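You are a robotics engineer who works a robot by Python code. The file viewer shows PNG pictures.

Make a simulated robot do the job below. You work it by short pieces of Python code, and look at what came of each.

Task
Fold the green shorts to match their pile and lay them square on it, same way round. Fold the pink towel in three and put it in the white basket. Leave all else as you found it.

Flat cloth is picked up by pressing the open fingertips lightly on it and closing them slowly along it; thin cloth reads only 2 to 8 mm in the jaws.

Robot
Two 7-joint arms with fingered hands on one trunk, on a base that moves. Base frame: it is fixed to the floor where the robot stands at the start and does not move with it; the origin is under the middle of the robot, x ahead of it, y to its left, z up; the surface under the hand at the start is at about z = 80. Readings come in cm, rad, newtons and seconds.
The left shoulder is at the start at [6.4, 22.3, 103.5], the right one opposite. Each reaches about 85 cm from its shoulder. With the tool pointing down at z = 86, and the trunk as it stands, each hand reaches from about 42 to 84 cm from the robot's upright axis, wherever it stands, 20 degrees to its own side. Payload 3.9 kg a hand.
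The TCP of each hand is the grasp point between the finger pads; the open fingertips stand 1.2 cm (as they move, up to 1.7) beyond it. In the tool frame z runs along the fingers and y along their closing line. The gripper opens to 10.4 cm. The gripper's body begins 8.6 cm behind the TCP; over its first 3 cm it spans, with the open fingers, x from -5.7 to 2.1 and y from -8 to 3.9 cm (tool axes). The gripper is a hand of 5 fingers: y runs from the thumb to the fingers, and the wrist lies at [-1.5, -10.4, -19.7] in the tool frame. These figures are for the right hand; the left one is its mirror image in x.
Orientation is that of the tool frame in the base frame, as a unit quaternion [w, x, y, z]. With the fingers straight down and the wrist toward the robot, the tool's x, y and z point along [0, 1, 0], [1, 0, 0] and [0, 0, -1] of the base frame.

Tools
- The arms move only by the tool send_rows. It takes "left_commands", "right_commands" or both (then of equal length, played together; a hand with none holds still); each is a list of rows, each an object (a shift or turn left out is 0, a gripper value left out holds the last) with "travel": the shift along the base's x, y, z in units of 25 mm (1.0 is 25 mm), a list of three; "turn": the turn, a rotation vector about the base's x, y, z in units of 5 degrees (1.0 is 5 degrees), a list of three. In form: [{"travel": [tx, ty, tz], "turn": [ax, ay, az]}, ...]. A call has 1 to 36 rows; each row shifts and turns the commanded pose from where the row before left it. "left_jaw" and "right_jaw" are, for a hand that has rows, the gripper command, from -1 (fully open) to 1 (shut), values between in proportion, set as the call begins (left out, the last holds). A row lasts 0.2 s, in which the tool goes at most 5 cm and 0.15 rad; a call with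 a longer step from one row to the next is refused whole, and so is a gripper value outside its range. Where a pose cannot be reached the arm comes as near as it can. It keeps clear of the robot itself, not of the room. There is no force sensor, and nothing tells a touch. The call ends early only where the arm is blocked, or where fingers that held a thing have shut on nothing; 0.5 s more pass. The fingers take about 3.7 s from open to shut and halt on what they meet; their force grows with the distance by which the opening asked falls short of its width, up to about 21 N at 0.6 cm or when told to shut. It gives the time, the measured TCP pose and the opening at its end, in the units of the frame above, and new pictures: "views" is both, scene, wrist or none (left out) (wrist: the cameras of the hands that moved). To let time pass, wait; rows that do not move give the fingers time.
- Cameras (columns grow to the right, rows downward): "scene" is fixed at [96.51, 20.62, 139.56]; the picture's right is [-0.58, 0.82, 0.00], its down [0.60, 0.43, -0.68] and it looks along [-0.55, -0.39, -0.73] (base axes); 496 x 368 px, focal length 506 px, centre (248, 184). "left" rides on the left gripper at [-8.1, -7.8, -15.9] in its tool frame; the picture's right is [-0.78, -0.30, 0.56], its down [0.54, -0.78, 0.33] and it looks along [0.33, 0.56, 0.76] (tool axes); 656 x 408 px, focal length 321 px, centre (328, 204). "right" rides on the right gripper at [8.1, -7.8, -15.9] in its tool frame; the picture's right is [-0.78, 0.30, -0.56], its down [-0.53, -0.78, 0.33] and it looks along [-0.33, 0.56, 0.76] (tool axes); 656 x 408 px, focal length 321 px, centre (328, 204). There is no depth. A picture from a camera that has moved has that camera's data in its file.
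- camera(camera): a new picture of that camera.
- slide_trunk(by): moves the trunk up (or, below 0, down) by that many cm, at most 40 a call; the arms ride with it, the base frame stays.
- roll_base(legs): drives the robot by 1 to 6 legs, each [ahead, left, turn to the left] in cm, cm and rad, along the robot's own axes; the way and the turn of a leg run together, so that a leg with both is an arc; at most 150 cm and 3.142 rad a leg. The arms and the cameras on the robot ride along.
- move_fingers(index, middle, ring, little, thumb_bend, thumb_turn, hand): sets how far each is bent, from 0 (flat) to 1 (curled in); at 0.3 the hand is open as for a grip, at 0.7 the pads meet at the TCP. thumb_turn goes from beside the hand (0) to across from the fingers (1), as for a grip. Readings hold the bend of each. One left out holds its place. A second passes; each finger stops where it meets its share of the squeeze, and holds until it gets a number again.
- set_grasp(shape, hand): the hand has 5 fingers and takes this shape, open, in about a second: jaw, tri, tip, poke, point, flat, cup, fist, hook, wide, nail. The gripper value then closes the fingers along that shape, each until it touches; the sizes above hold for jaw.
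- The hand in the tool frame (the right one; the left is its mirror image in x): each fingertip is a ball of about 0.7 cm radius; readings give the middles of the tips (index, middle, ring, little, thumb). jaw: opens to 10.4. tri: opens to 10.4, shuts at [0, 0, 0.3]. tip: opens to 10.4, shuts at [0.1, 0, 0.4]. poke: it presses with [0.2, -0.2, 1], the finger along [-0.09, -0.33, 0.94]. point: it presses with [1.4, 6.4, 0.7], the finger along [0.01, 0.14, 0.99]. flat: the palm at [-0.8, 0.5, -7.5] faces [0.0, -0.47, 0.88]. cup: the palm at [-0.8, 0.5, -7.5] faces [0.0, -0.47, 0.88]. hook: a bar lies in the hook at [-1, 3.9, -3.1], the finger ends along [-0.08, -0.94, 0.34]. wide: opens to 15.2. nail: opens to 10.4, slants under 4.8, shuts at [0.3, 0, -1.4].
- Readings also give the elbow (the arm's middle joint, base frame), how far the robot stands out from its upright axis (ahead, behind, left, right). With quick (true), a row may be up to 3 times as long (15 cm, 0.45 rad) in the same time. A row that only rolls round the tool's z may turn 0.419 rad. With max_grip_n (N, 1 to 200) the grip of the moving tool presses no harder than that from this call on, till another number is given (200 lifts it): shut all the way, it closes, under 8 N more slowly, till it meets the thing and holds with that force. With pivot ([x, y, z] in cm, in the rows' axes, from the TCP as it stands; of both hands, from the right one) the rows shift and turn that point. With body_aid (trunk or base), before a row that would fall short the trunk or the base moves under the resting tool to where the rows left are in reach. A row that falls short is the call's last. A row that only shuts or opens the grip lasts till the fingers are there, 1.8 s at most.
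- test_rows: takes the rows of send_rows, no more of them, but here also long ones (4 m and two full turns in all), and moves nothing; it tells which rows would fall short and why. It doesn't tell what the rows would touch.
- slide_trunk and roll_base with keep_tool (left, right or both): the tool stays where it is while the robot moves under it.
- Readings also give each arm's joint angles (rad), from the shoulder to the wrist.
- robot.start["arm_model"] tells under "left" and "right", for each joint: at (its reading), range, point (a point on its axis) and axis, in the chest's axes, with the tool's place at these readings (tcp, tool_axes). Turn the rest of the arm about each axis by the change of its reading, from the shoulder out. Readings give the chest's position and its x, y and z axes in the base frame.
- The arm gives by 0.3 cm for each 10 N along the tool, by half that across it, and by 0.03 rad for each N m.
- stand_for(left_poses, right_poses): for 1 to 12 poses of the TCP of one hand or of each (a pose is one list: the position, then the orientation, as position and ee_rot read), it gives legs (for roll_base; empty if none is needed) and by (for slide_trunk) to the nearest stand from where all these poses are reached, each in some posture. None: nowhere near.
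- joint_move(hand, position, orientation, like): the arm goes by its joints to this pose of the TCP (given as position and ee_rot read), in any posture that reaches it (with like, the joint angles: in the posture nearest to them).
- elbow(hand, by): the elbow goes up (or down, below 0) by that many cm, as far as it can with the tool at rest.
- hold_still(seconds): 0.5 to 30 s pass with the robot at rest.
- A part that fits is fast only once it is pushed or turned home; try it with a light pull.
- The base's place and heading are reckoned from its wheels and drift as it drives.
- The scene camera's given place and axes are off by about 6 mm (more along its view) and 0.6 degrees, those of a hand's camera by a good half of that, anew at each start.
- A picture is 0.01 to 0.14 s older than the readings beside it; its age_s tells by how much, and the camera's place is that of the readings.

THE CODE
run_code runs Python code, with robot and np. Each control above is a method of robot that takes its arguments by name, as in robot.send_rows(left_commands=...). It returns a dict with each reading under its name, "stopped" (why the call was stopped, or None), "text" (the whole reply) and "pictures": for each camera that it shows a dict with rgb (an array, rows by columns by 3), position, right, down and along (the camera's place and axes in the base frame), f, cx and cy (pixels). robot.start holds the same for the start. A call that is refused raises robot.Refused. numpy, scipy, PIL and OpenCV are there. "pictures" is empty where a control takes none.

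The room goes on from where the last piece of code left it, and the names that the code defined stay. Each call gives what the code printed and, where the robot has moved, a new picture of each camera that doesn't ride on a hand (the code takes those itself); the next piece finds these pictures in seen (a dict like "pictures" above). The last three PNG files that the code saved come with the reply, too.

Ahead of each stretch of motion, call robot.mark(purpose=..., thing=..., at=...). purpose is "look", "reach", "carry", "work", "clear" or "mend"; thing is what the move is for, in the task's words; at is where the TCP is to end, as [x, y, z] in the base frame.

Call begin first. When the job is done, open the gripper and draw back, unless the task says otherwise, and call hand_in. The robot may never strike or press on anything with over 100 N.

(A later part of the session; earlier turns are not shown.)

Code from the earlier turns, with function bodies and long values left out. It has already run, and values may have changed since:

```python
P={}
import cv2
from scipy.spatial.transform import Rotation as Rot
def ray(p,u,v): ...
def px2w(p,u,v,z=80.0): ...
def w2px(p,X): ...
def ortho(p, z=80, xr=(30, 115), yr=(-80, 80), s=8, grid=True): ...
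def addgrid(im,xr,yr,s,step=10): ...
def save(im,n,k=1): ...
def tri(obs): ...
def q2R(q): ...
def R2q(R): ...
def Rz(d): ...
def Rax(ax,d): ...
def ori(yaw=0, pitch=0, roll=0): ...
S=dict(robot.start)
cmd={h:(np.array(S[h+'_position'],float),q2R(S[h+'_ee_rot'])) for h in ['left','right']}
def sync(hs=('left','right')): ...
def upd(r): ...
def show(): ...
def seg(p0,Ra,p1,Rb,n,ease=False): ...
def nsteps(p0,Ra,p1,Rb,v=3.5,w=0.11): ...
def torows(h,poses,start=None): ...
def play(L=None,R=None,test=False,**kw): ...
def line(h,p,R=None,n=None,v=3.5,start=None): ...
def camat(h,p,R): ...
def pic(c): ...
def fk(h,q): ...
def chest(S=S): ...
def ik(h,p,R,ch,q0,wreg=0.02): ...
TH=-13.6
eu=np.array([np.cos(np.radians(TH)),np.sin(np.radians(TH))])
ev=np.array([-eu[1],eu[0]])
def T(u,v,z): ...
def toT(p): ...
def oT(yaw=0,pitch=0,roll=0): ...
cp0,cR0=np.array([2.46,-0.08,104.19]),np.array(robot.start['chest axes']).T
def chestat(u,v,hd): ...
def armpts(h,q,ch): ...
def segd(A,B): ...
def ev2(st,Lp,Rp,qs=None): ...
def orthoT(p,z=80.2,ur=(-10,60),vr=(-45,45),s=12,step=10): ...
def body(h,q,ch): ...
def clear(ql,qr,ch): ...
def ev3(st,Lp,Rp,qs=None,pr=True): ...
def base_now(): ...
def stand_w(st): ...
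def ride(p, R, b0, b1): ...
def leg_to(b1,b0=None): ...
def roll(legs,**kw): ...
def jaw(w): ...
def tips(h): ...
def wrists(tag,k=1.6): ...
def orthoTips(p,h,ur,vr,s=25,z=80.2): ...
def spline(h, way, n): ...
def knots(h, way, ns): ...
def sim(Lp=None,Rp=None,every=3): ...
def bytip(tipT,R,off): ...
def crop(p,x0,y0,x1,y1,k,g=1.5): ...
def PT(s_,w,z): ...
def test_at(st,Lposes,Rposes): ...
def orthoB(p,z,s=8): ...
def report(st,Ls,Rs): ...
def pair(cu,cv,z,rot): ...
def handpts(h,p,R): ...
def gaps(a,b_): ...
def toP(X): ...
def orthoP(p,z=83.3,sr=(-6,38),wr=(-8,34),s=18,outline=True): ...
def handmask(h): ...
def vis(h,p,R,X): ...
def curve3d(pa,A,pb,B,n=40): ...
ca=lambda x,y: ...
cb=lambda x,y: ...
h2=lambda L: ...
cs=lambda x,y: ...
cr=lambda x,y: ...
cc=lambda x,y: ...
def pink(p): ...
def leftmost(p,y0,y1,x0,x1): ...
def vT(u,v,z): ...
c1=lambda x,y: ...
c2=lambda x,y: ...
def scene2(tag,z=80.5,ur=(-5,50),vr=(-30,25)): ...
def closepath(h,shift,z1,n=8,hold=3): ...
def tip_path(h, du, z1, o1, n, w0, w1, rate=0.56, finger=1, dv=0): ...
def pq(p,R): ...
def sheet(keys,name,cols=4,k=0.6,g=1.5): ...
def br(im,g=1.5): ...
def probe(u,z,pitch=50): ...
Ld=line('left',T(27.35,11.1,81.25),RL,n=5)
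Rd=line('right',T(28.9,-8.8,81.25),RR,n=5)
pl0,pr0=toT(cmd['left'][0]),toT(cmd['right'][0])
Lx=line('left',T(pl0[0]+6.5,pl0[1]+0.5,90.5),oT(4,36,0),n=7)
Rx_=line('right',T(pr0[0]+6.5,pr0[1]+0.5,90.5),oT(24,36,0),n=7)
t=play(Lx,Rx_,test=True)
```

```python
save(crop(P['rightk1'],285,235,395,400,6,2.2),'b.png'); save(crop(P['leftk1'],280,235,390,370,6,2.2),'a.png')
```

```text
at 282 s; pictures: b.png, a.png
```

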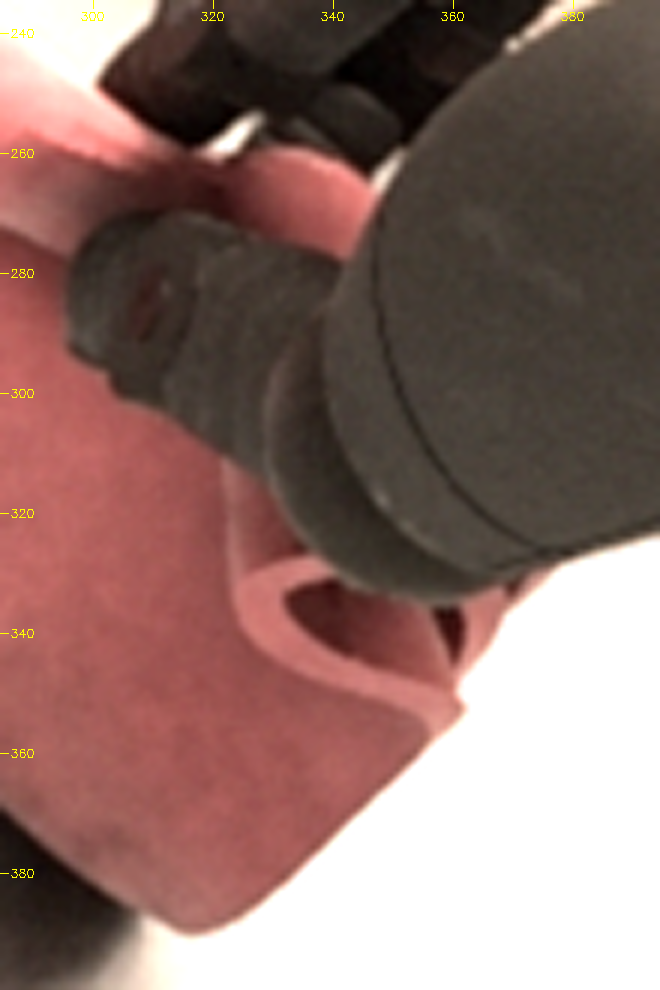

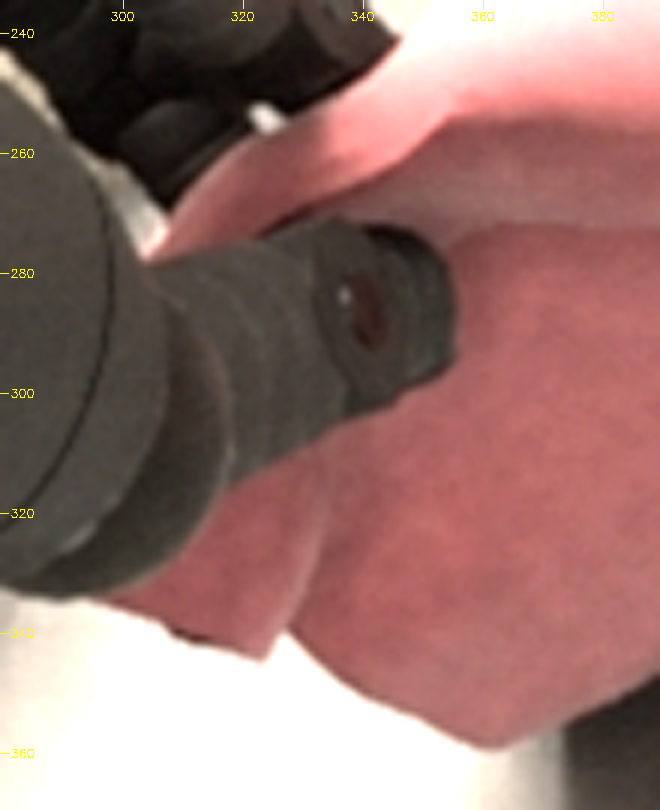

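```python
b=base_now(); Rb=Rz(np.degrees(b[2])); cp_,cR_=chest()
cp0_old,cR0_old=cp0,cR0
cp0=Rb.T@(cp_-np.r_[b[:2],0]); cR0=Rb.T@cR_; print(cp0,np.round(cR0,3))
def wr(h,p,R): return p+R@(np.array([-1.5,-10.4,-19.7])*[1 if h=='right' else -1,1,1])
def sh(h,ch): return ch[0]+ch[1]@np.array([3.73,22.3 if h=='left' else -22.3,0])
def dist(st,Lp,Rp):
    ch=chestat(*st); return [round(float(np.linalg.norm(wr(h,*pp)-sh(h,ch))),1) for h,pp in (('left',Lp),('right',Rp))]
# calibrate on the reach probe (old trunk): last reachable pose
chold=(T(-33.65,9.66,0)+Rz(TH)@cp0_old,Rz(TH)@cR0_old)
print('probe',[round(float(np.linalg.norm(wr('right',T(u,-12.6,94),oT(0,50,0))-sh('right',chold))),2) for u in (57,58)])
for v0 in (24,27,30):
  for hd in (6,8,10,12):
    st=(-31.7,v0,hd); ch=chestat(*st)
    print(st,'hover',dist(st,(T(55,57,103),oT(5,55,0)),(T(55,38,103),oT(25,55,0))),'td',dist(st,(T(56.5,57,93),oT(5,50,0)),(T(56.5,38,93),oT(25,50,0))),'end',dist(st,(T(48,57,85.5),oT(5,14,0)),(T(48,38,85.5),oT(25,14,0))),'shL',np.round(toT(sh('left',ch)),1))
```

```text
[ 4.75113623e+00 -5.29579483e-02  9.97300000e+01] [[ 0.966  0.003  0.259]
 [-0.003  1.    -0.002]
 [-0.259  0.001  0.966]]
probe [62.95, 63.95]
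(-31.7, 24, 6) hover [59.7, 62.3] td [61.1, 63.6] end [59.7, 62.8] shL [-25.6  47. ]
(-31.7, 24, 8) hover [60.4, 61.4] td [61.9, 62.7] end [60.4, 62.0] shL [-26.5  47.2]
(-31.7, 24, 10) hover [61.2, 60.6] td [62.6, 61.9] end [61.2, 61.2] shL [-27.3  47.4]
(-31.7, 24, 12) hover [62.0, 59.8] td [63.4, 61.1] end [62.0, 60.4] shL [-28.1  47.5]
(-31.7, 27, 6) hover [59.3, 61.1] td [60.7, 62.5] end [59.3, 61.6] shL [-25.6  50. ]
(-31.7, 27, 8) hover [60.1, 60.3] td [61.5, 61.6] end [60.0, 60.7] shL [-26.5  50.2]
(-31.7, 27, 10) hover [60.8, 59.5] td [62.3, 60.8] end [60.8, 59.9] shL [-27.3  50.4]
(-31.7, 27, 12) hover [61.6, 58.7] td [63.1, 60.0] end [61.6, 59.1] shL [-28.1  50.5]
(-31.7, 30, 6) hover [59.0, 60.1] td [60.4, 61.5] end [59.0, 60.4] shL [-25.6  53. ]
(-31.7, 30, 8) hover [59.8, 59.3] td [61.2, 60.7] end [59.8, 59.6] shL [-26.5  53.2]
(-31.7, 30, 10) hover [60.6, 58.5] td [62.0, 59.8] end [60.5, 58.8] shL [-27.3  53.4]
(-31.7, 30, 12) hover [61.4, 57.7] td [62.8, 59.0] end [61.4, 58.0] shL [-28.1  53.5]
at 282 s; pictures: none, as the robot has not moved
```

```python
ST=(-31.8,25,9); b1=stand_w(ST); b0=base_now()
span=np.linalg.norm(cmd['left'][0]-cmd['right'][0]); print(span)
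HL=(T(56,57.1,104),oT(5,54,0)); HR=(T(56,57.1-19.15,104),oT(25,54,0))
print(dist(ST,HL,HR))
rl=ride(*HL,b1,b0); rr=ride(*HR,b1,b0); print(np.round(toT(rl[0]),1),np.round(toT(rr[0]),1))
def mid(h,e,s,z):
    from scipy.spatial.transform import Slerp
    p=cmd[h][0]+(e[0]-cmd[h][0])*s; p[2]=z
    return p,Slerp([0,1],Rot.from_matrix([cmd[h][1],e[1]]))(min(1,s+0.2)).as_matrix()
Lc=knots('left',[mid('left',rl,0.12,96.5),mid('left',rl,0.5,102.8),rl],[4,6,8]); Rc=knots('right',[mid('right',rr,0.12,96.5),mid('right',rr,0.5,102.8),rr],[4,6,8])
t=play(Lc,Rc,test=True); q=sim(Lc,Rc,3); print({h:np.round(q[h],2) for h in q})
print([round(float(np.linalg.norm(a[0]-b[0])),2) for a,b in zip(Lc,Rc)]); print(gaps(Lc[-1],Rc[-1]))
```

```text
19.216010918182167
[62.0, 61.8]
[58.2 27.2] [55.1  8.3]
every row is in reach
left fingertips at the last pose, as now bent (base frame): [[110.8, 12.4, 104.0], [111.4, 14.2, 103.9], [111.3, 16.0, 103.8], [110.9, 17.7, 104.7], [109.9, 13.3, 102.5]]
right fingertips at the last pose, as now bent (base frame): [[103.5, -3.6, 103.9], [103.6, -5.4, 103.8], [103.0, -6.9, 103.8], [102.3, -8.4, 104.7], [102.3, -4.1, 102.4]]
2  l err 0.0 elb [ 6. 40. 94.] wr [ 17.  14. 103.] r err 0.0 elb [ -1. -32.  89.] wr [ 20. -15. 103.] clr 3.1
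5  l err 0.0 elb [ 6. 42. 95.] wr [ 20.  17. 106.] r err 0.0 elb [  2. -29.  90.] wr [ 22. -13. 106.] clr 3.2
8  l err 0.0 elb [ 6. 42. 97.] wr [ 24.  20. 108.] r err 0.0 elb [  4. -24.  92.] wr [ 25.  -9. 108.] clr 3.4
11  l err 0.0 elb [ 6. 42. 98.] wr [ 28.  24. 108.] r err 0.0 elb [  6. -21.  94.] wr [ 28.  -6. 108.] clr 3.5
14  l err 0.0 elb [ 7. 41. 99.] wr [ 32.  27. 108.] r err 0.0 elb [  7. -16.  96.] wr [ 31.  -2. 108.] clr 3.7
17  l err 0.0 elb [  7.  37. 101.] wr [ 36.  30. 107.] r err 0.0 elb [  7. -11.  99.] wr [ 34.   1. 107.] clr 3.9
{'left': array([ 1.87,  0.21, -1.19,  0.51,  0.46, -0.29,  0.77]), 'right': array([ 1.81, -0.02, -0.93,  0.54,  0.39, -0.33,  0.57])}
[19.2, 19.19, 19.17, 19.15, 19.13, 19.11, 19.09, 19.07, 19.06, 19.05, 19.05, 19.05, 19.06, 19.07, 19.08, 19.1, 19.12, 19.15]
[(9.5, 'cam', 'cam'), (15.9, 'cam', 'thumb'), (17.4, 'cam', 'mid')]
at 282 s; pictures: scene
```

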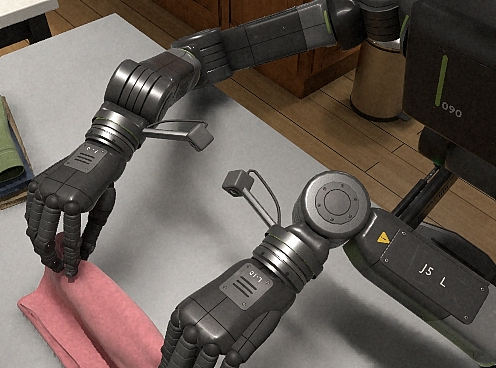

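```python
r=play(Lc[:5],Rc[:5]); P['s_k2']=pic('scene'); P['leftk2']=pic('left'); P['rightk2']=pic('right')
r=play(Lc[5:],Rc[5:]); show(); print(S['stands out']); wrists('k3',1.4)
save(np.hstack([crop(P['s_k2'],0,150,200,368,3,1.3),cv2.resize(P['rightk2']['rgb'],(1051,654))]),'s.png')
```

```text
t 288.0 stopped None base [16.97, 17.96, -0.242] chest [21.73, 16.91, 99.73] trunk [-12.1, 27.0]
left [110.41, 13.45, 103.86] cmd [110.34  13.42 104.  ] rot err 0.005 w 0.0 q [1.855, 0.229, -1.133, 0.565, 0.403, -0.323, 0.77] elb [63.1, 35.3, 100.5]
right [103.09, -4.1, 103.78] cmd [102.9   -4.22 104.  ] rot err 0.007 w 0.0 q [1.785, -0.031, -0.829, 0.569, 0.351, -0.368, 0.508] elb [51.9, -11.1, 98.7]
[94.0, 44.0, 35.0, 29.0]
at 289 s; pictures: scene, a.png, b.png, s.png
```

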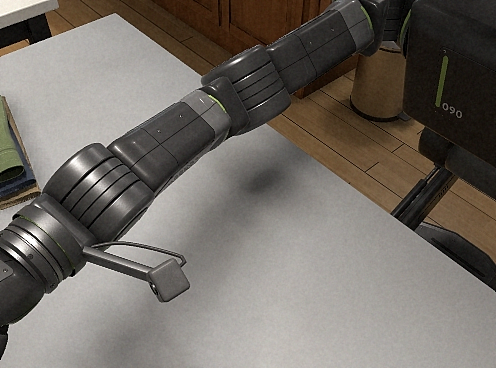

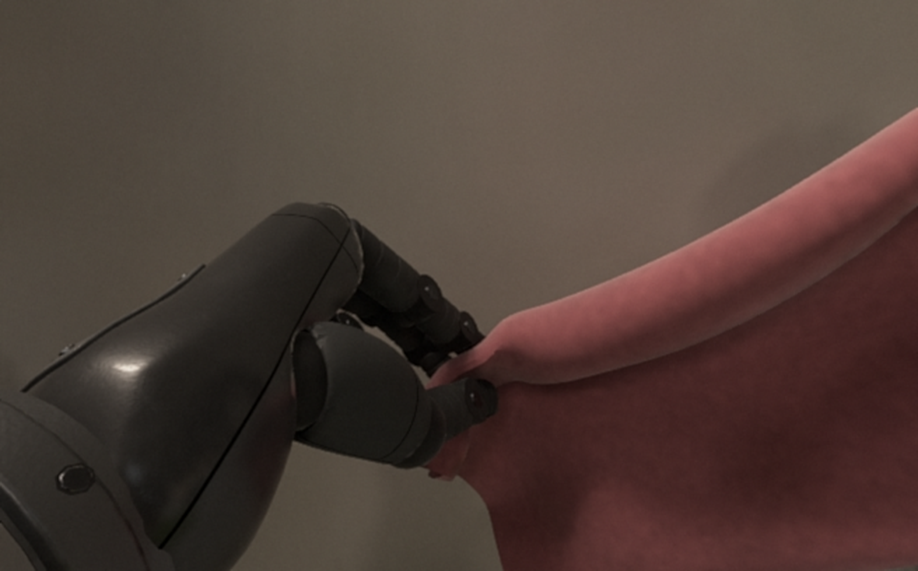

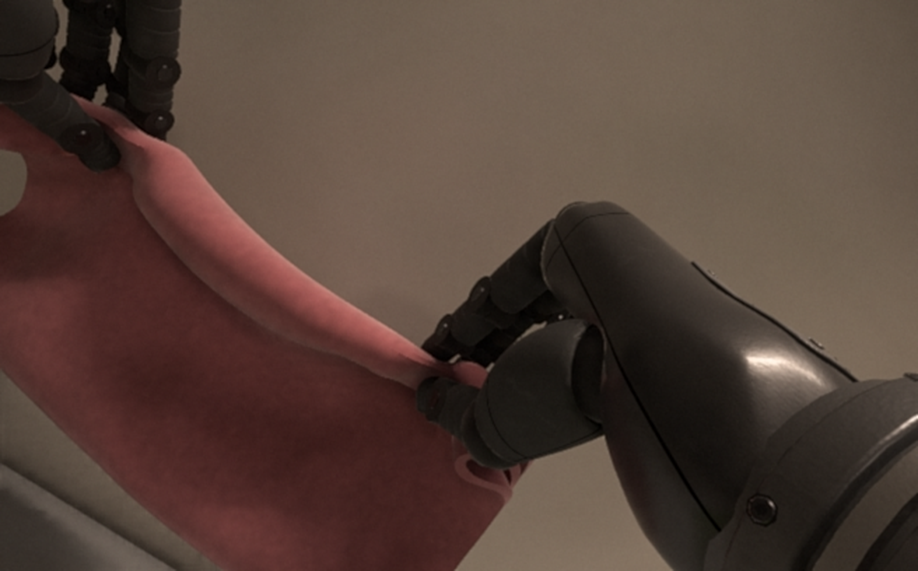

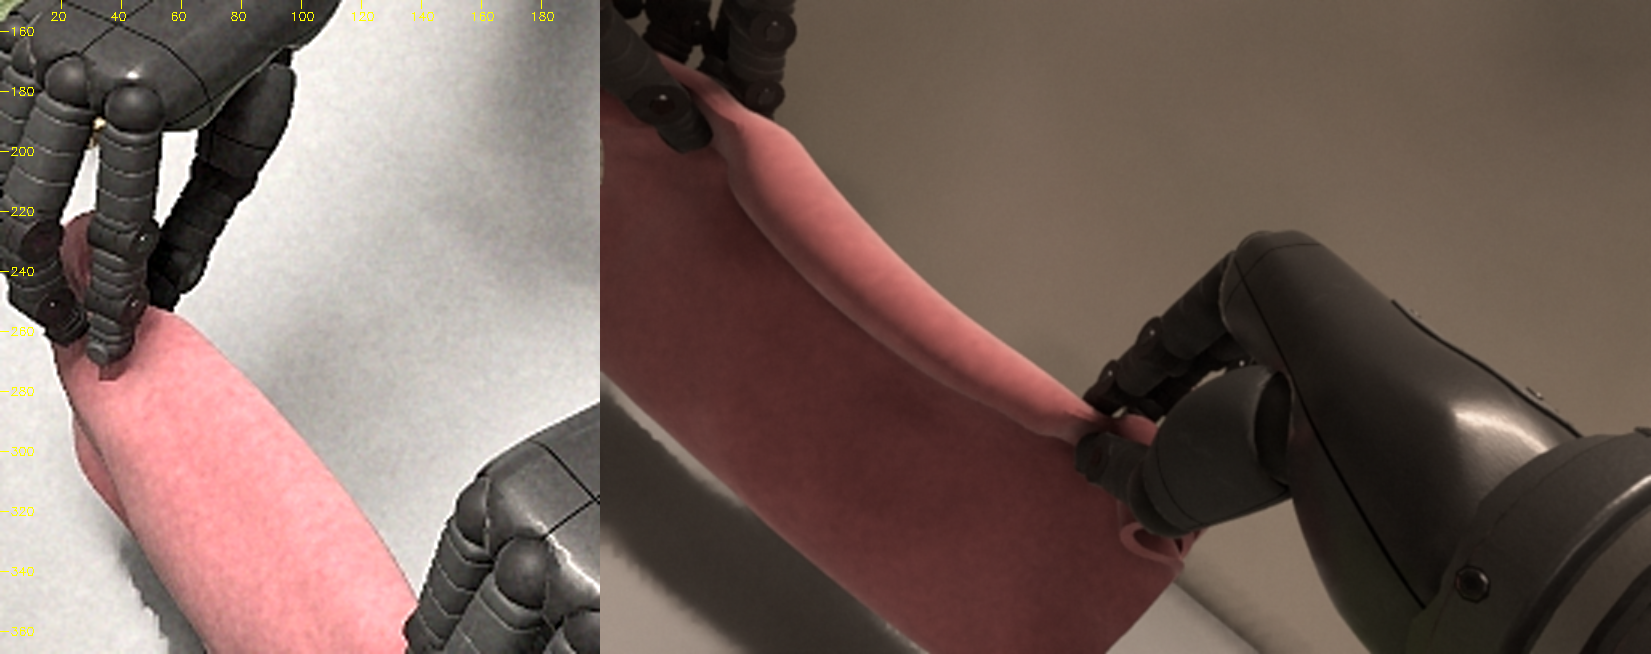

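```python
r=robot.elbow(hand='left',by=-5.5); upd(r); print(r['stopped']); show(); print(S['stands out'])
b0=base_now()
ch=chest(); A=armpts('left',np.array(S['left_joint angles']),ch)
for nm,X in zip(('sh','el','wr','w7','tcp'),A):
    Y,_=ride(X,np.eye(3),b0,b1); print(nm,np.round(toT(Y),1),round(Y[2],1))
print(leg_to(b1))
# hanging shape from the two wrist cameras
pl,pr=P['leftk3'],P['rightk3']
for a in [(0,247),(50,302),(100,357),(146,407)]:
    d=ray(pr,*a); n=np.r_[eu,0]; n=Rz(-9)@n; c=(cmd['left'][0]+cmd['right'][0])/2
    for off in (0,2):
        X=pr['position']+d*((c-pr['position'])@n+off)/(d@n); print(a,off,np.round(toT(X),1),round(X[2],1),end=' | ')
    print()
```

```text
None
t 292.3 stopped None base [16.97, 17.96, -0.242] chest [21.67, 16.88, 99.84] trunk [-12.1, 27.0]
left [110.3, 13.36, 103.89] cmd [110.34  13.42 104.  ] rot err 0.003 w 0.0 q [1.691, -0.019, -0.009, 0.574, 0.106, -0.414, -0.094] elb [61.9, 29.1, 96.4]
right [103.08, -4.15, 103.82] cmd [102.9   -4.22 104.  ] rot err 0.007 w 0.0 q [1.784, -0.033, -0.831, 0.565, 0.351, -0.365, 0.508] elb [51.9, -11.1, 98.8]
[94.0, 44.0, 28.0, 29.0]
sh [-26.9  48.5] 98.9
el [ 5.5 52.9] 96.3
wr [33.5 56.6] 107.3
w7 [39.  57.1] 107.4
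tcp [55.7 57.1] 104.3
[3.012412466967806, 15.16208026384703, 0.16171485440826083]
(0, 247) 0 [57.9 25.8] 92.6 | (0, 247) 2 [60.2 27.2] 91.1 | 
(50, 302) 0 [57.1 20.9] 91.8 | (50, 302) 2 [59.3 21.9] 90.2 | 
(100, 357) 0 [56.4 16.3] 91.1 | (100, 357) 2 [58.5 16.8] 89.4 | 
(146, 407) 0 [55.8 12.3] 90.5 | (146, 407) 2 [57.8 12.3] 88.7 |
at 292 s; pictures: scene
```

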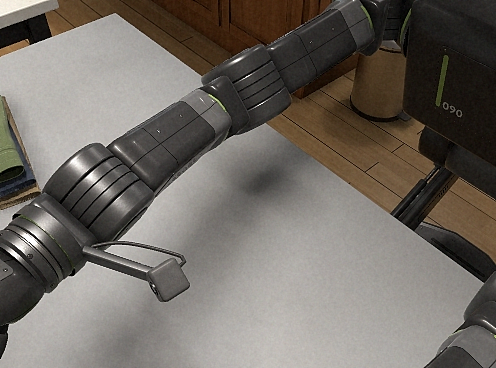

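```python
P['s_k4']=pic('scene')
r=roll([leg_to(b1)]); show(); print(np.round(toT(np.r_[base_now()[:2],0]),2),np.degrees(base_now()[2])-TH,S['stands out'])
print(tips('left'),tips('right'))
for c,n in (('left','a'),('right','b')):
    P[c+'k5']=pic(c); save(br(P[c+'k5']['rgb'],1.8),n+'.png',1.6)
P['s_k5']=pic('scene')
```

```text
roll took 2.5 None
t 294.8 stopped None base [22.44, 32.27, -0.083] chest [27.12, 32.08, 99.83] trunk [-12.2, 26.9]
left [115.17, 43.12, 103.9] cmd [115.17  43.12 103.9 ] rot err 0.000 w 0.0 q [1.695, -0.019, -0.009, 0.565, 0.112, -0.412, -0.091] elb [64.9, 50.7, 96.5]
right [110.87, 24.63, 103.81] cmd [110.87  24.63 103.81] rot err 0.000 w 0.0 q [1.784, -0.033, -0.829, 0.565, 0.347, -0.365, 0.51] elb [61.5, 9.5, 98.8]
[-31.7   24.86] 8.844450300414167 [94.0, 44.0, 28.0, 29.0]
[[ 56.72  56.5  104.14]
 [ 56.49  58.38 103.91]
 [ 55.72  60.05 103.77]
 [ 54.69  61.51 104.74]
 [ 55.35  57.05 102.72]] [[ 56.38  38.99 103.83]
 [ 57.19  37.46 103.97]
 [ 57.27  35.67 103.81]
 [ 57.08  34.04 104.63]
 [ 55.43  38.11 102.6 ]]
at 295 s; pictures: scene, a.png, b.png
```

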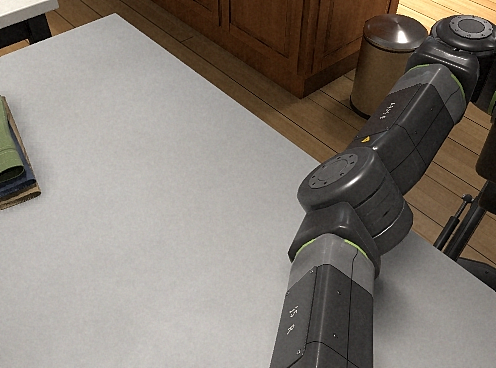

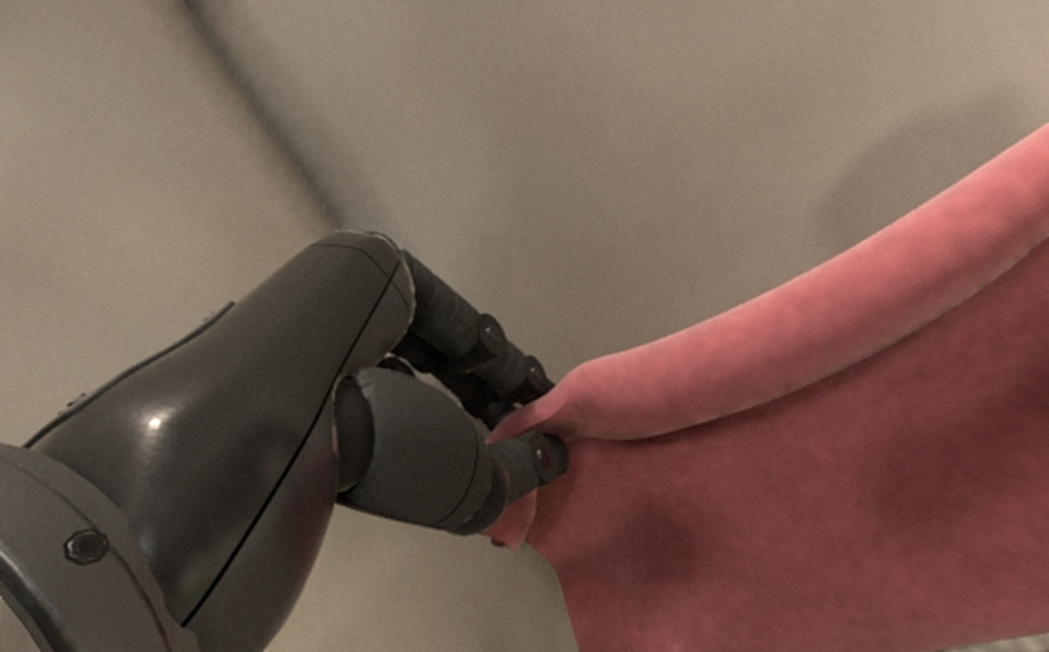

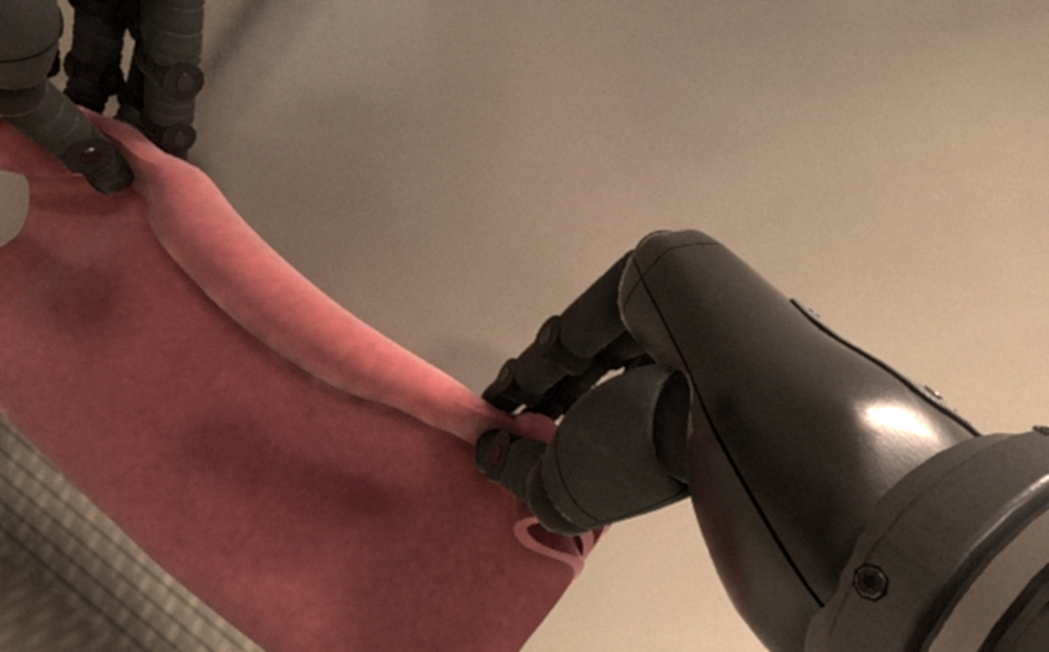

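```python
def bearing(p,pts):
    out=[]
    for a in pts:
        d=ray(p,*a); du,dv=d[:2]@eu,d[:2]@ev; c=toT(p['position'])
        out.append(round(float(c[1]+dv/du*(65.5-c[0])),1))
    return np.round(toT(p['position']),1),out
print('v of the corner if u=65.5')
print('Lk5',bearing(P['leftk5'],[(117,0),(165,70),(212,140)]))
print('Rk5',bearing(P['rightk5'],[(177,0),(129,41)]))
print('Lj1',bearing(P['leftj1'],[(0,175),(91,215)]))
print('Lk0',bearing(P['leftk0'],[(0,170),(93,216)]))
pr=P['rightk5']
save(crop(pr,0,240,200,408,5,2.6),'b.png')
save(br(orthoT(pr,80.6,(45,70),(40,72),22,5),2.2),'o.png')
save(br(orthoT(P['leftk5'],88.3,(45,70),(25,57),22,5),2.2),'a.png')
for k in ('leftk5','rightk5'):
    p=P[k]; print(k,[np.round(w2px(p,T(*X))).tolist() for X in [(62.6,64,88.3),(62.6,47,88.3),(62.6,30.5,88.3),(62.3,64,80.6),(62.3,55,80.6),(56,62.2,91),(56,32.3,91)]])
```

```text
v of the corner if u=65.5
Lk5 (array([39.3, 47.6]), [66.1, 66.0, 66.1])
Rk5 (array([36.9, 38.2]), [64.0, 65.7])
Lj1 (array([17.1,  2.3]), [65.7, 66.2])
Lk0 (array([17.3,  2.3]), [65.5, 64.1])
leftk5 [[400.0, 415.0], [621.0, 352.0], [1049.0, 231.0], [450.0, 491.0], [560.0, 474.0], [386.0, 457.0], [1290.0, 256.0]]
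rightk5 [[-12.0, 226.0], [137.0, 344.0], [299.0, 473.0], [-66.0, 299.0], [10.0, 363.0], [-82.0, 210.0], [282.0, 505.0]]
at 295 s; pictures: b.png, o.png, a.png
```

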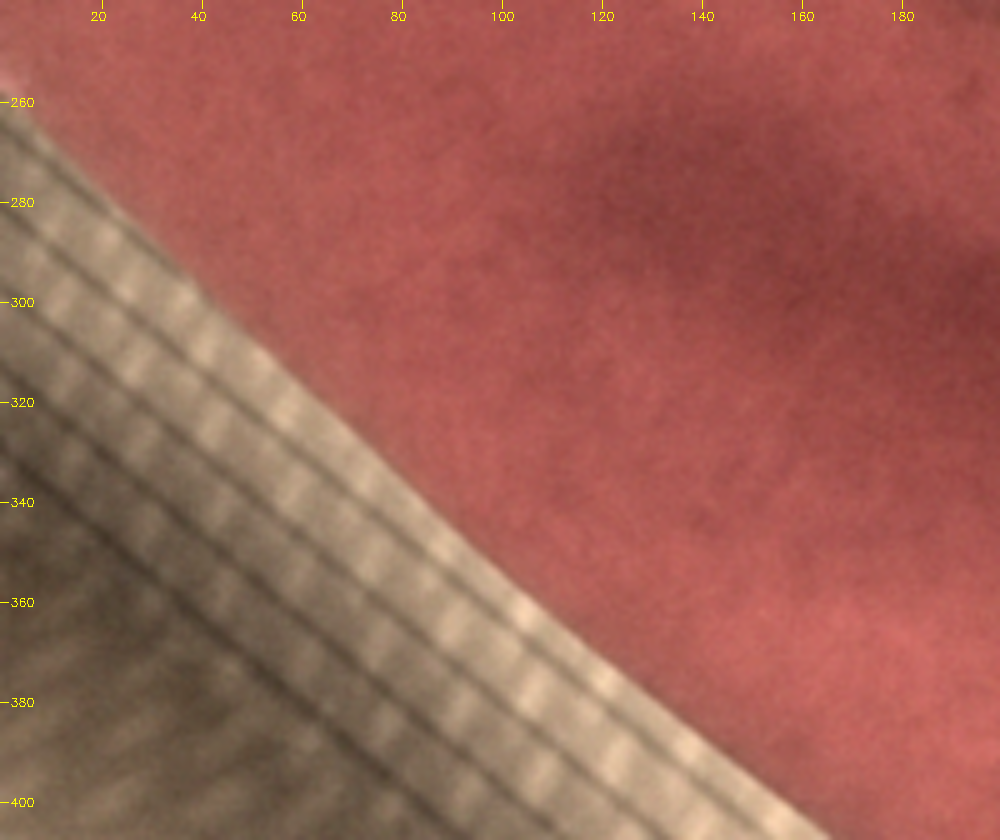

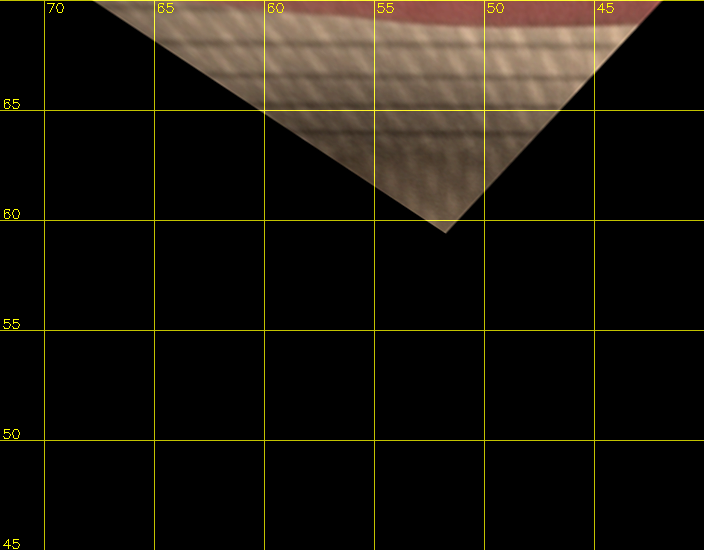

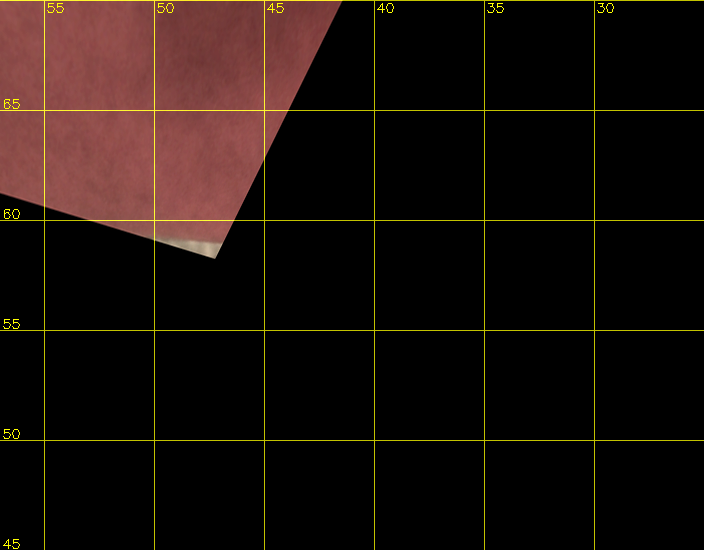

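```python
def toolpose_from_cam(p,h):
    # camera axes in the tool frame
    sg=1 if h=='right' else -1
    if h=='right': Ct=np.array([[-0.78,0.30,-0.56],[-0.53,-0.78,0.33],[-0.33,0.56,0.76]]).T; ct=np.array([8.1,-7.8,-15.9])
    else: Ct=np.array([[-0.78,-0.30,0.56],[0.54,-0.78,0.33],[0.33,0.56,0.76]]).T; ct=np.array([-8.1,-7.8,-15.9])
    Cw=np.array([p['right'],p['down'],p['along']]).T
    R=Rot.from_matrix(Cw@np.linalg.inv(Ct)).as_matrix(); return np.array(p['position'])-R@ct,R
def inplane(pic_,px,pose,x=0.0):
    p,R=pose; d=R.T@ray(pic_,*px); o=R.T@(pic_['position']-p); t=(x-o[0])/d[0]; return np.round((o+t*d)[1:],1)
pose=toolpose_from_cam(P['rightf1'],'right'); im=crop(P['leftf1'],190,0,360,160,6,2.2); save(im,'a.png')
pose3=toolpose_from_cam(P['rightm4'],'right'); save(crop(P['leftm4'],270,0,400,170,6,2.2),'b.png')
for px in [(326,121),(315,105),(300,83),(285,66),(268,55),(258,48)]: print(px,inplane(P['leftf1'],px,pose))
for px in [(369,140),(366,120),(361,103),(351,88),(343,80),(346,62)]: print(px,inplane(P['leftm4'],px,pose3))
```

```text
(326, 121) [-1.2  1. ]
(315, 105) [-2.1 -1.2]
(300, 83) [-3.4 -4. ]
(285, 66) [-4.1 -6.4]
(268, 55) [-4.1 -8.5]
(258, 48) [-4.1 -9.8]
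(369, 140) [-1.7  0.7]
(366, 120) [-3.2 -2.4]
(361, 103) [-4.1 -5. ]
(351, 88) [-4.3 -7.6]
(343, 80) [-4.1 -9.2]
(346, 62) [ -5.7 -10.7]
at 295 s; pictures: a.png, b.png
```

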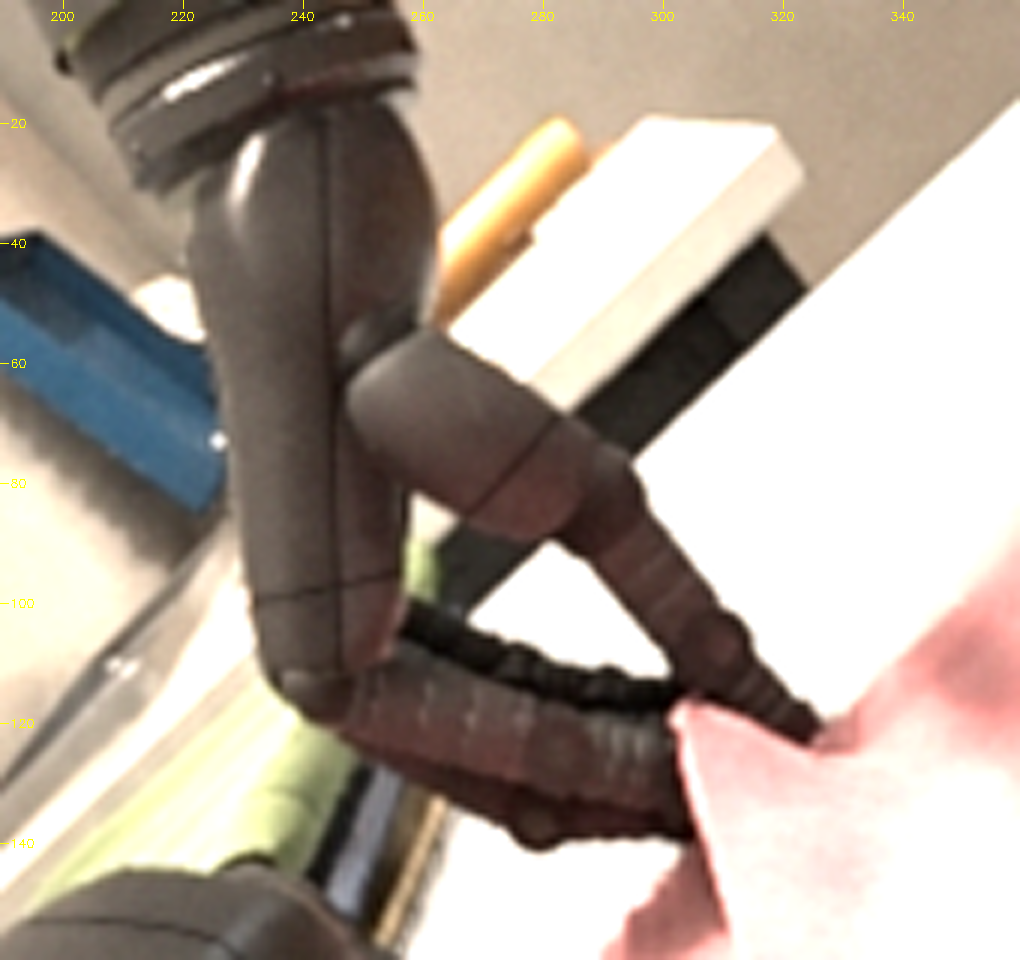

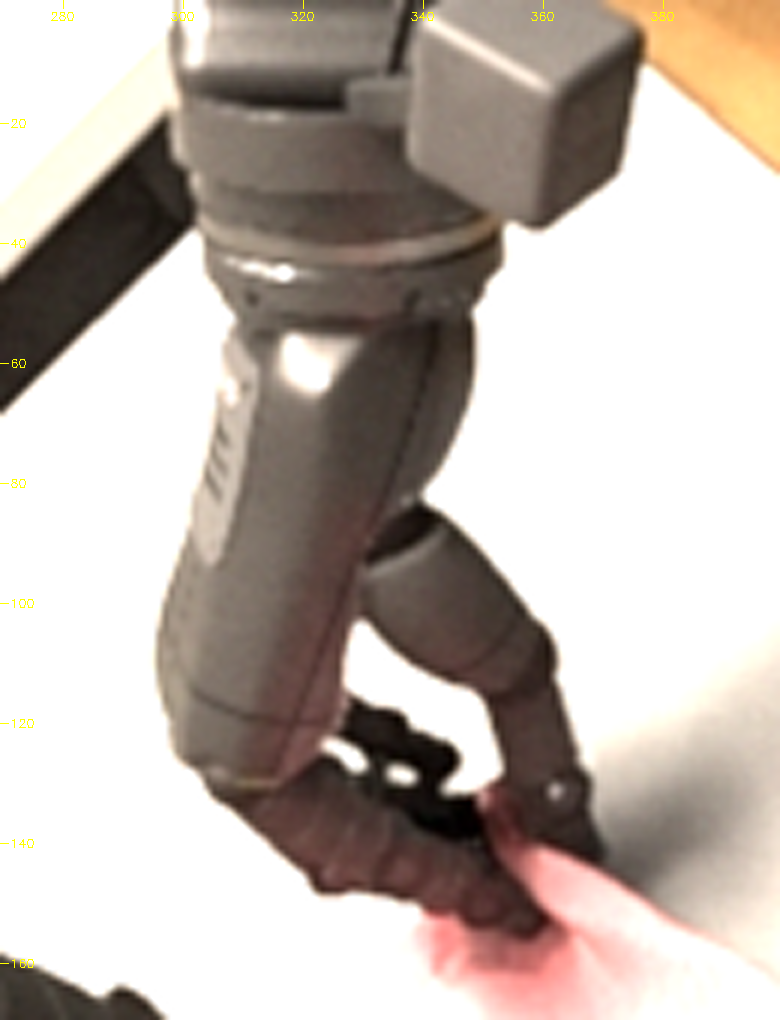

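```python
stn=(*toT(np.r_[base_now()[:2],0]),np.degrees(base_now()[2])-TH)
vl,vr=56.9,37.8
way=[(57.1,96.5,56),(56.2,93.8,50),(52.2,89.5,31),(48.8,86.3,16),(48.9,83.8,16)]; ns=[5,2,4,4,4]
Lb=knots('left',[(T(u,vl,z),oT(5,pt,0)) for u,z,pt in way],ns); Rb_=knots('right',[(T(u,vr,z),oT(25,pt,0)) for u,z,pt in way],ns)
t=play(Lb,Rb_,test=True); q=sim(Lb,Rb_,2); print({h:np.round(q[h],2) for h in q})
print([dist(stn,a,b) for a,b in zip(Lb,Rb_)]); print([gaps(a,b)[0][0] for a,b in zip(Lb,Rb_)])
```

```text
every row is in reach
left fingertips at the last pose, as now bent (base frame): [[109.0, 43.6, 83.5], [109.1, 45.5, 83.4], [108.8, 47.3, 83.7], [108.9, 48.8, 85.0], [107.2, 44.6, 83.1]]
right fingertips at the last pose, as now bent (base frame): [[104.1, 26.6, 83.4], [104.5, 24.8, 83.5], [104.2, 23.1, 83.8], [104.4, 21.7, 85.0], [102.4, 25.7, 83.2]]
1  l err 0.0 elb [ 5. 53. 97.] wr [ 35.  57. 104.] r err 0.0 elb [12. 13. 97.] wr [ 37.  27. 104.] clr 3.8
3  l err 0.0 elb [ 5. 53. 95.] wr [ 35.  56. 100.] r err 0.0 elb [11. 13. 95.] wr [ 38.  27. 100.] clr 3.9
5  l err 0.0 elb [ 5. 53. 94.] wr [35. 56. 99.] r err 0.0 elb [11. 12. 94.] wr [37. 27. 99.] clr 3.9
7  l err 0.0 elb [ 5. 53. 92.] wr [34. 57. 99.] r err 0.0 elb [12. 11. 94.] wr [37. 27. 99.] clr 3.7
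9  l err 0.0 elb [ 5. 53. 91.] wr [ 33.  57. 100.] r err 0.0 elb [12. 11. 94.] wr [ 36.  28. 100.] clr 3.3
11  l err 0.0 elb [ 5. 53. 91.] wr [ 33.  57. 101.] r err 0.0 elb [12. 11. 94.] wr [ 35.  29. 101.] clr 2.9
13  l err 0.0 elb [ 5. 53. 91.] wr [ 33.  57. 102.] r err 0.0 elb [12. 12. 94.] wr [ 35.  29. 102.] clr 2.5
15  l err 0.0 elb [ 5. 53. 92.] wr [ 33.  57. 102.] r err 0.0 elb [11. 13. 95.] wr [ 35.  30. 102.] clr 2.3
17  l err 0.0 elb [ 5. 53. 91.] wr [ 33.  57. 100.] r err 0.0 elb [11. 13. 94.] wr [ 35.  30. 100.] clr 2.3
18  l err 0.0 elb [ 5. 53. 91.] wr [ 33.  57. 100.] r err 0.0 elb [11. 13. 94.] wr [ 36.  30. 100.] clr 2.3
{'left': array([ 1.53, -0.  , -0.04,  0.65,  0.08, -1.  , -0.04]), 'right': array([ 1.64, -0.05, -0.83,  0.63,  0.6 , -0.91,  0.29])}
[[62.1, 62.2], [62.2, 62.3], [62.3, 62.2], [62.3, 62.2], [62.3, 62.2], [62.1, 62.0], [61.7, 61.7], [61.4, 61.4], [61.0, 61.1], [60.6, 60.8], [60.5, 60.8], [60.3, 60.6], [60.1, 60.5], [60.2, 60.7], [60.9, 61.4], [60.8, 61.3], [60.8, 61.3], [60.8, 61.3], [60.9, 61.4]]
[9.3, 9.3, 9.4, 9.4, 9.5, 9.4, 9.4, 9.2, 9.1, 8.9, 8.7, 8.5, 8.2, 8.0, 7.8, 7.8, 7.8, 7.8, 7.8]
at 295 s; pictures: scene
```

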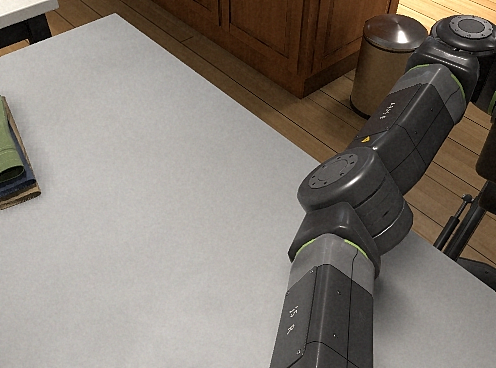

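```python
r=play(Lb[:4],Rb_[:4]); show()
def elb():
    print({h:(np.round(toT(np.array(S[h+'_elbow'])),1).tolist(),S[h+'_elbow'][2]) for h in ('left','right')})
elb()
def wb(tag,g=1.8,k=1.5):
    for c,n in (('left','a'),('right','b')):
        P[c+tag]=pic(c); save(br(P[c+tag]['rgb'],g),n+'.png',k)
wb('k6')
```

```text
t 297.5 stopped None base [22.44, 32.27, -0.084] chest [27.1, 32.1, 99.9] trunk [-12.2, 26.9]
left [116.44, 42.57, 97.91] cmd [116.27  42.54  97.92] rot err 0.006 w 0.0 q [1.646, -0.019, -0.035, 0.442, 0.185, -0.213, -0.143] elb [64.7, 50.7, 95.0]
right [111.71, 24.0, 97.94] cmd [111.78  23.98  97.91] rot err 0.002 w 0.0 q [1.696, -0.012, -0.923, 0.548, 0.087, -0.229, 0.829] elb [61.3, 8.9, 95.9]
{'left': ([5.0, 52.7], 95.0), 'right': ([11.6, 11.3], 95.9)}
at 298 s; pictures: scene, a.png, b.png
```

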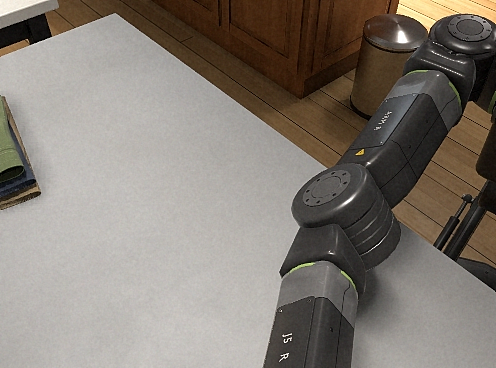

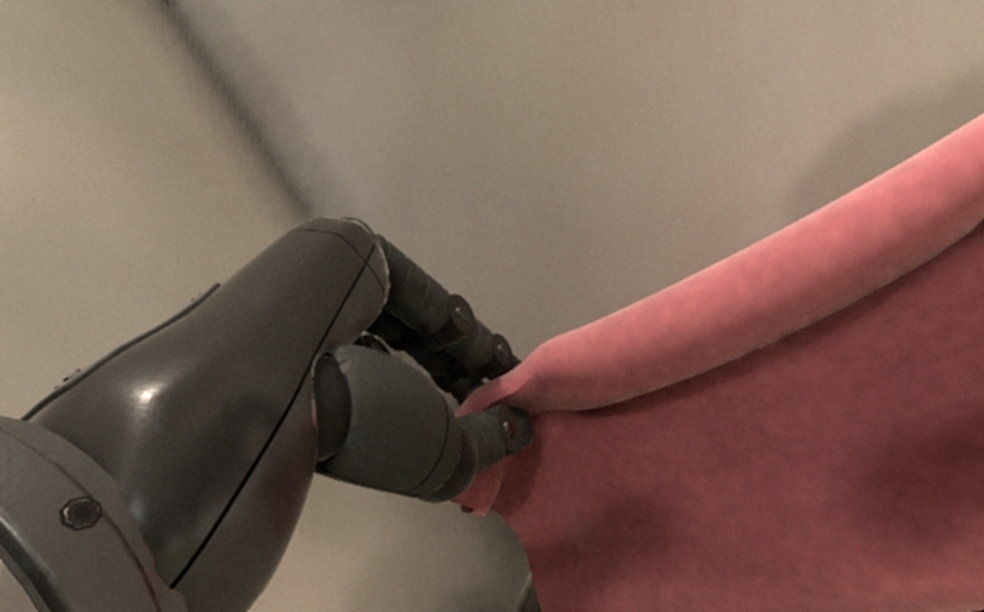

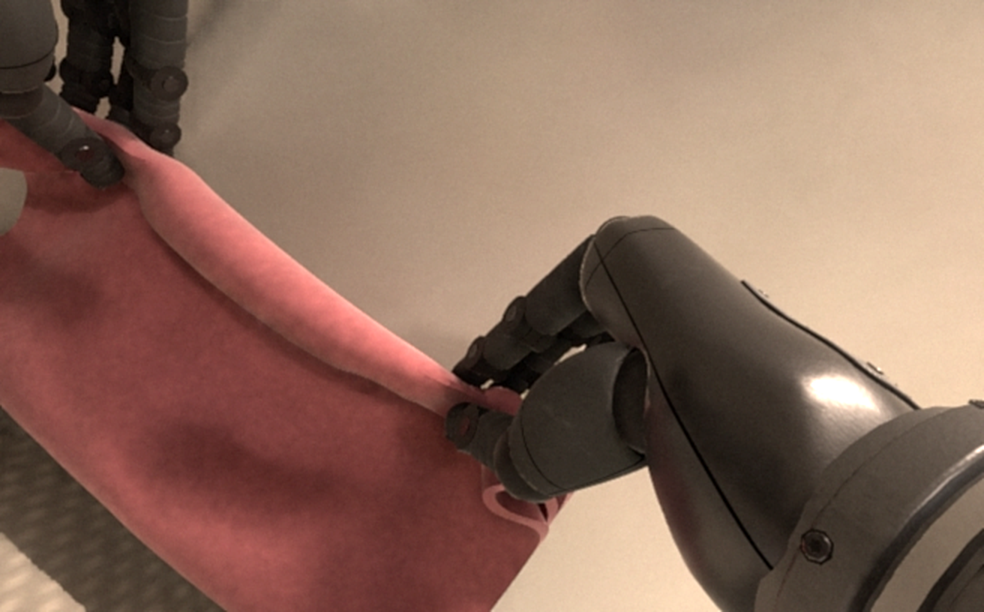

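```python
r=play(Lb[4:13],Rb_[4:13]); show(); elb(); wb('k7'); print(tips('left'),tips('right'))
```

```text
t 301.2 stopped None base [22.44, 32.27, -0.084] chest [27.08, 32.1, 99.9] trunk [-12.2, 26.9]
left [109.47, 44.21, 87.77] cmd [109.42  44.19  87.79] rot err 0.007 w 0.0 q [1.51, -0.01, -0.014, 0.764, 0.065, -0.953, -0.056] elb [63.9, 51.1, 90.7]
right [104.68, 25.63, 87.8] cmd [104.93  25.62  87.79] rot err 0.003 w 0.0 q [1.712, 0.063, -1.112, 0.773, 0.726, -0.81, 0.487] elb [61.2, 6.6, 96.1]
{'left': ([4.2, 52.9], 90.7), 'right': ([12.0, 9.0], 96.1)}
[[50.81 56.31 87.48]
 [50.42 58.07 87.38]
 [49.86 59.77 87.62]
 [49.45 61.27 88.9 ]
 [48.9  56.72 86.81]] [[50.   38.43 87.51]
 [50.88 36.94 87.58]
 [50.89 35.3  87.76]
 [51.31 33.79 88.94]
 [48.65 37.31 86.99]]
at 301 s; pictures: scene, a.png, b.png
```

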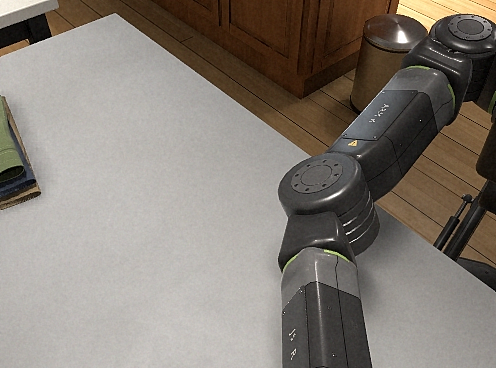

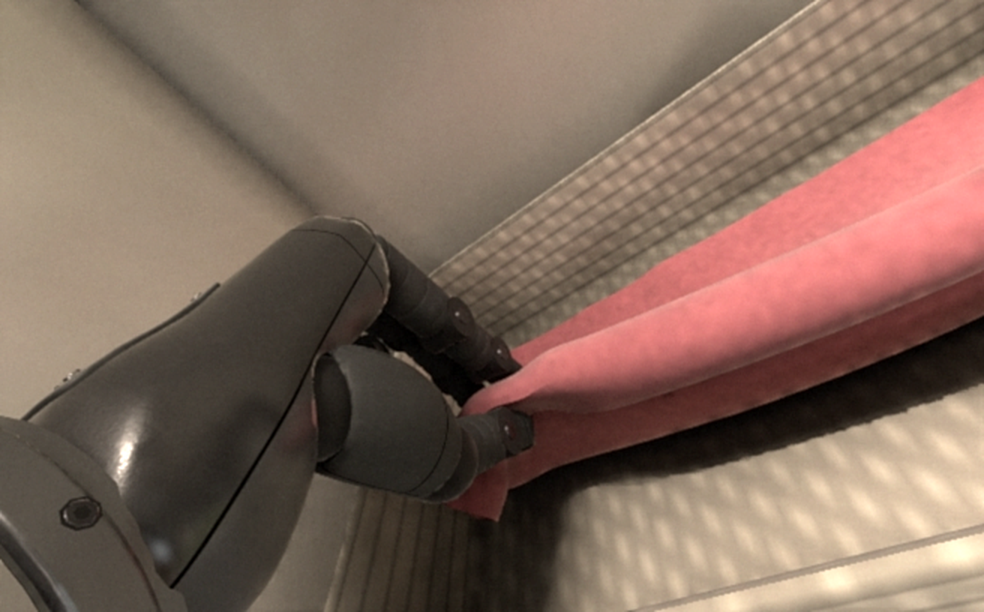

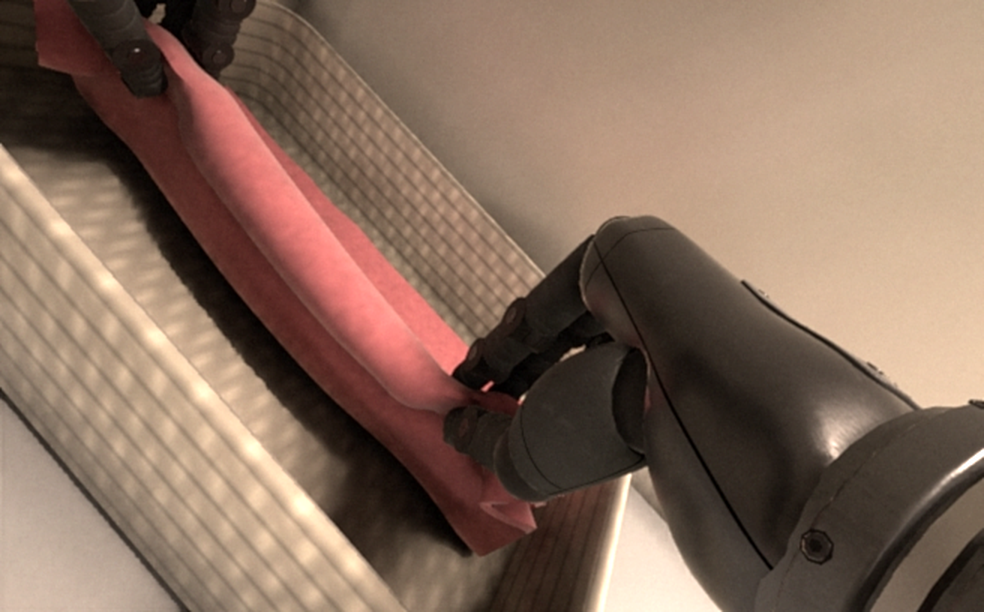

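```python
save(np.hstack([br(orthoT(P[k],88.3,(36,68),(26,70),17,5),1.8) for k in ('leftk7','rightk7')]),'a.png')
save(np.hstack([br(orthoT(P[k],82.0,(36,68),(26,70),17,5),1.8) for k in ('leftk7','rightk7')]),'b.png')
for k in ('leftk7','rightk7'): print(np.round(toT(P[k]['position']),1),P[k]['position'][2])
```

```text
[37.3 47.7] 99.18
[34.2 39.3] 99.16
at 301 s; pictures: a.png, b.png
```

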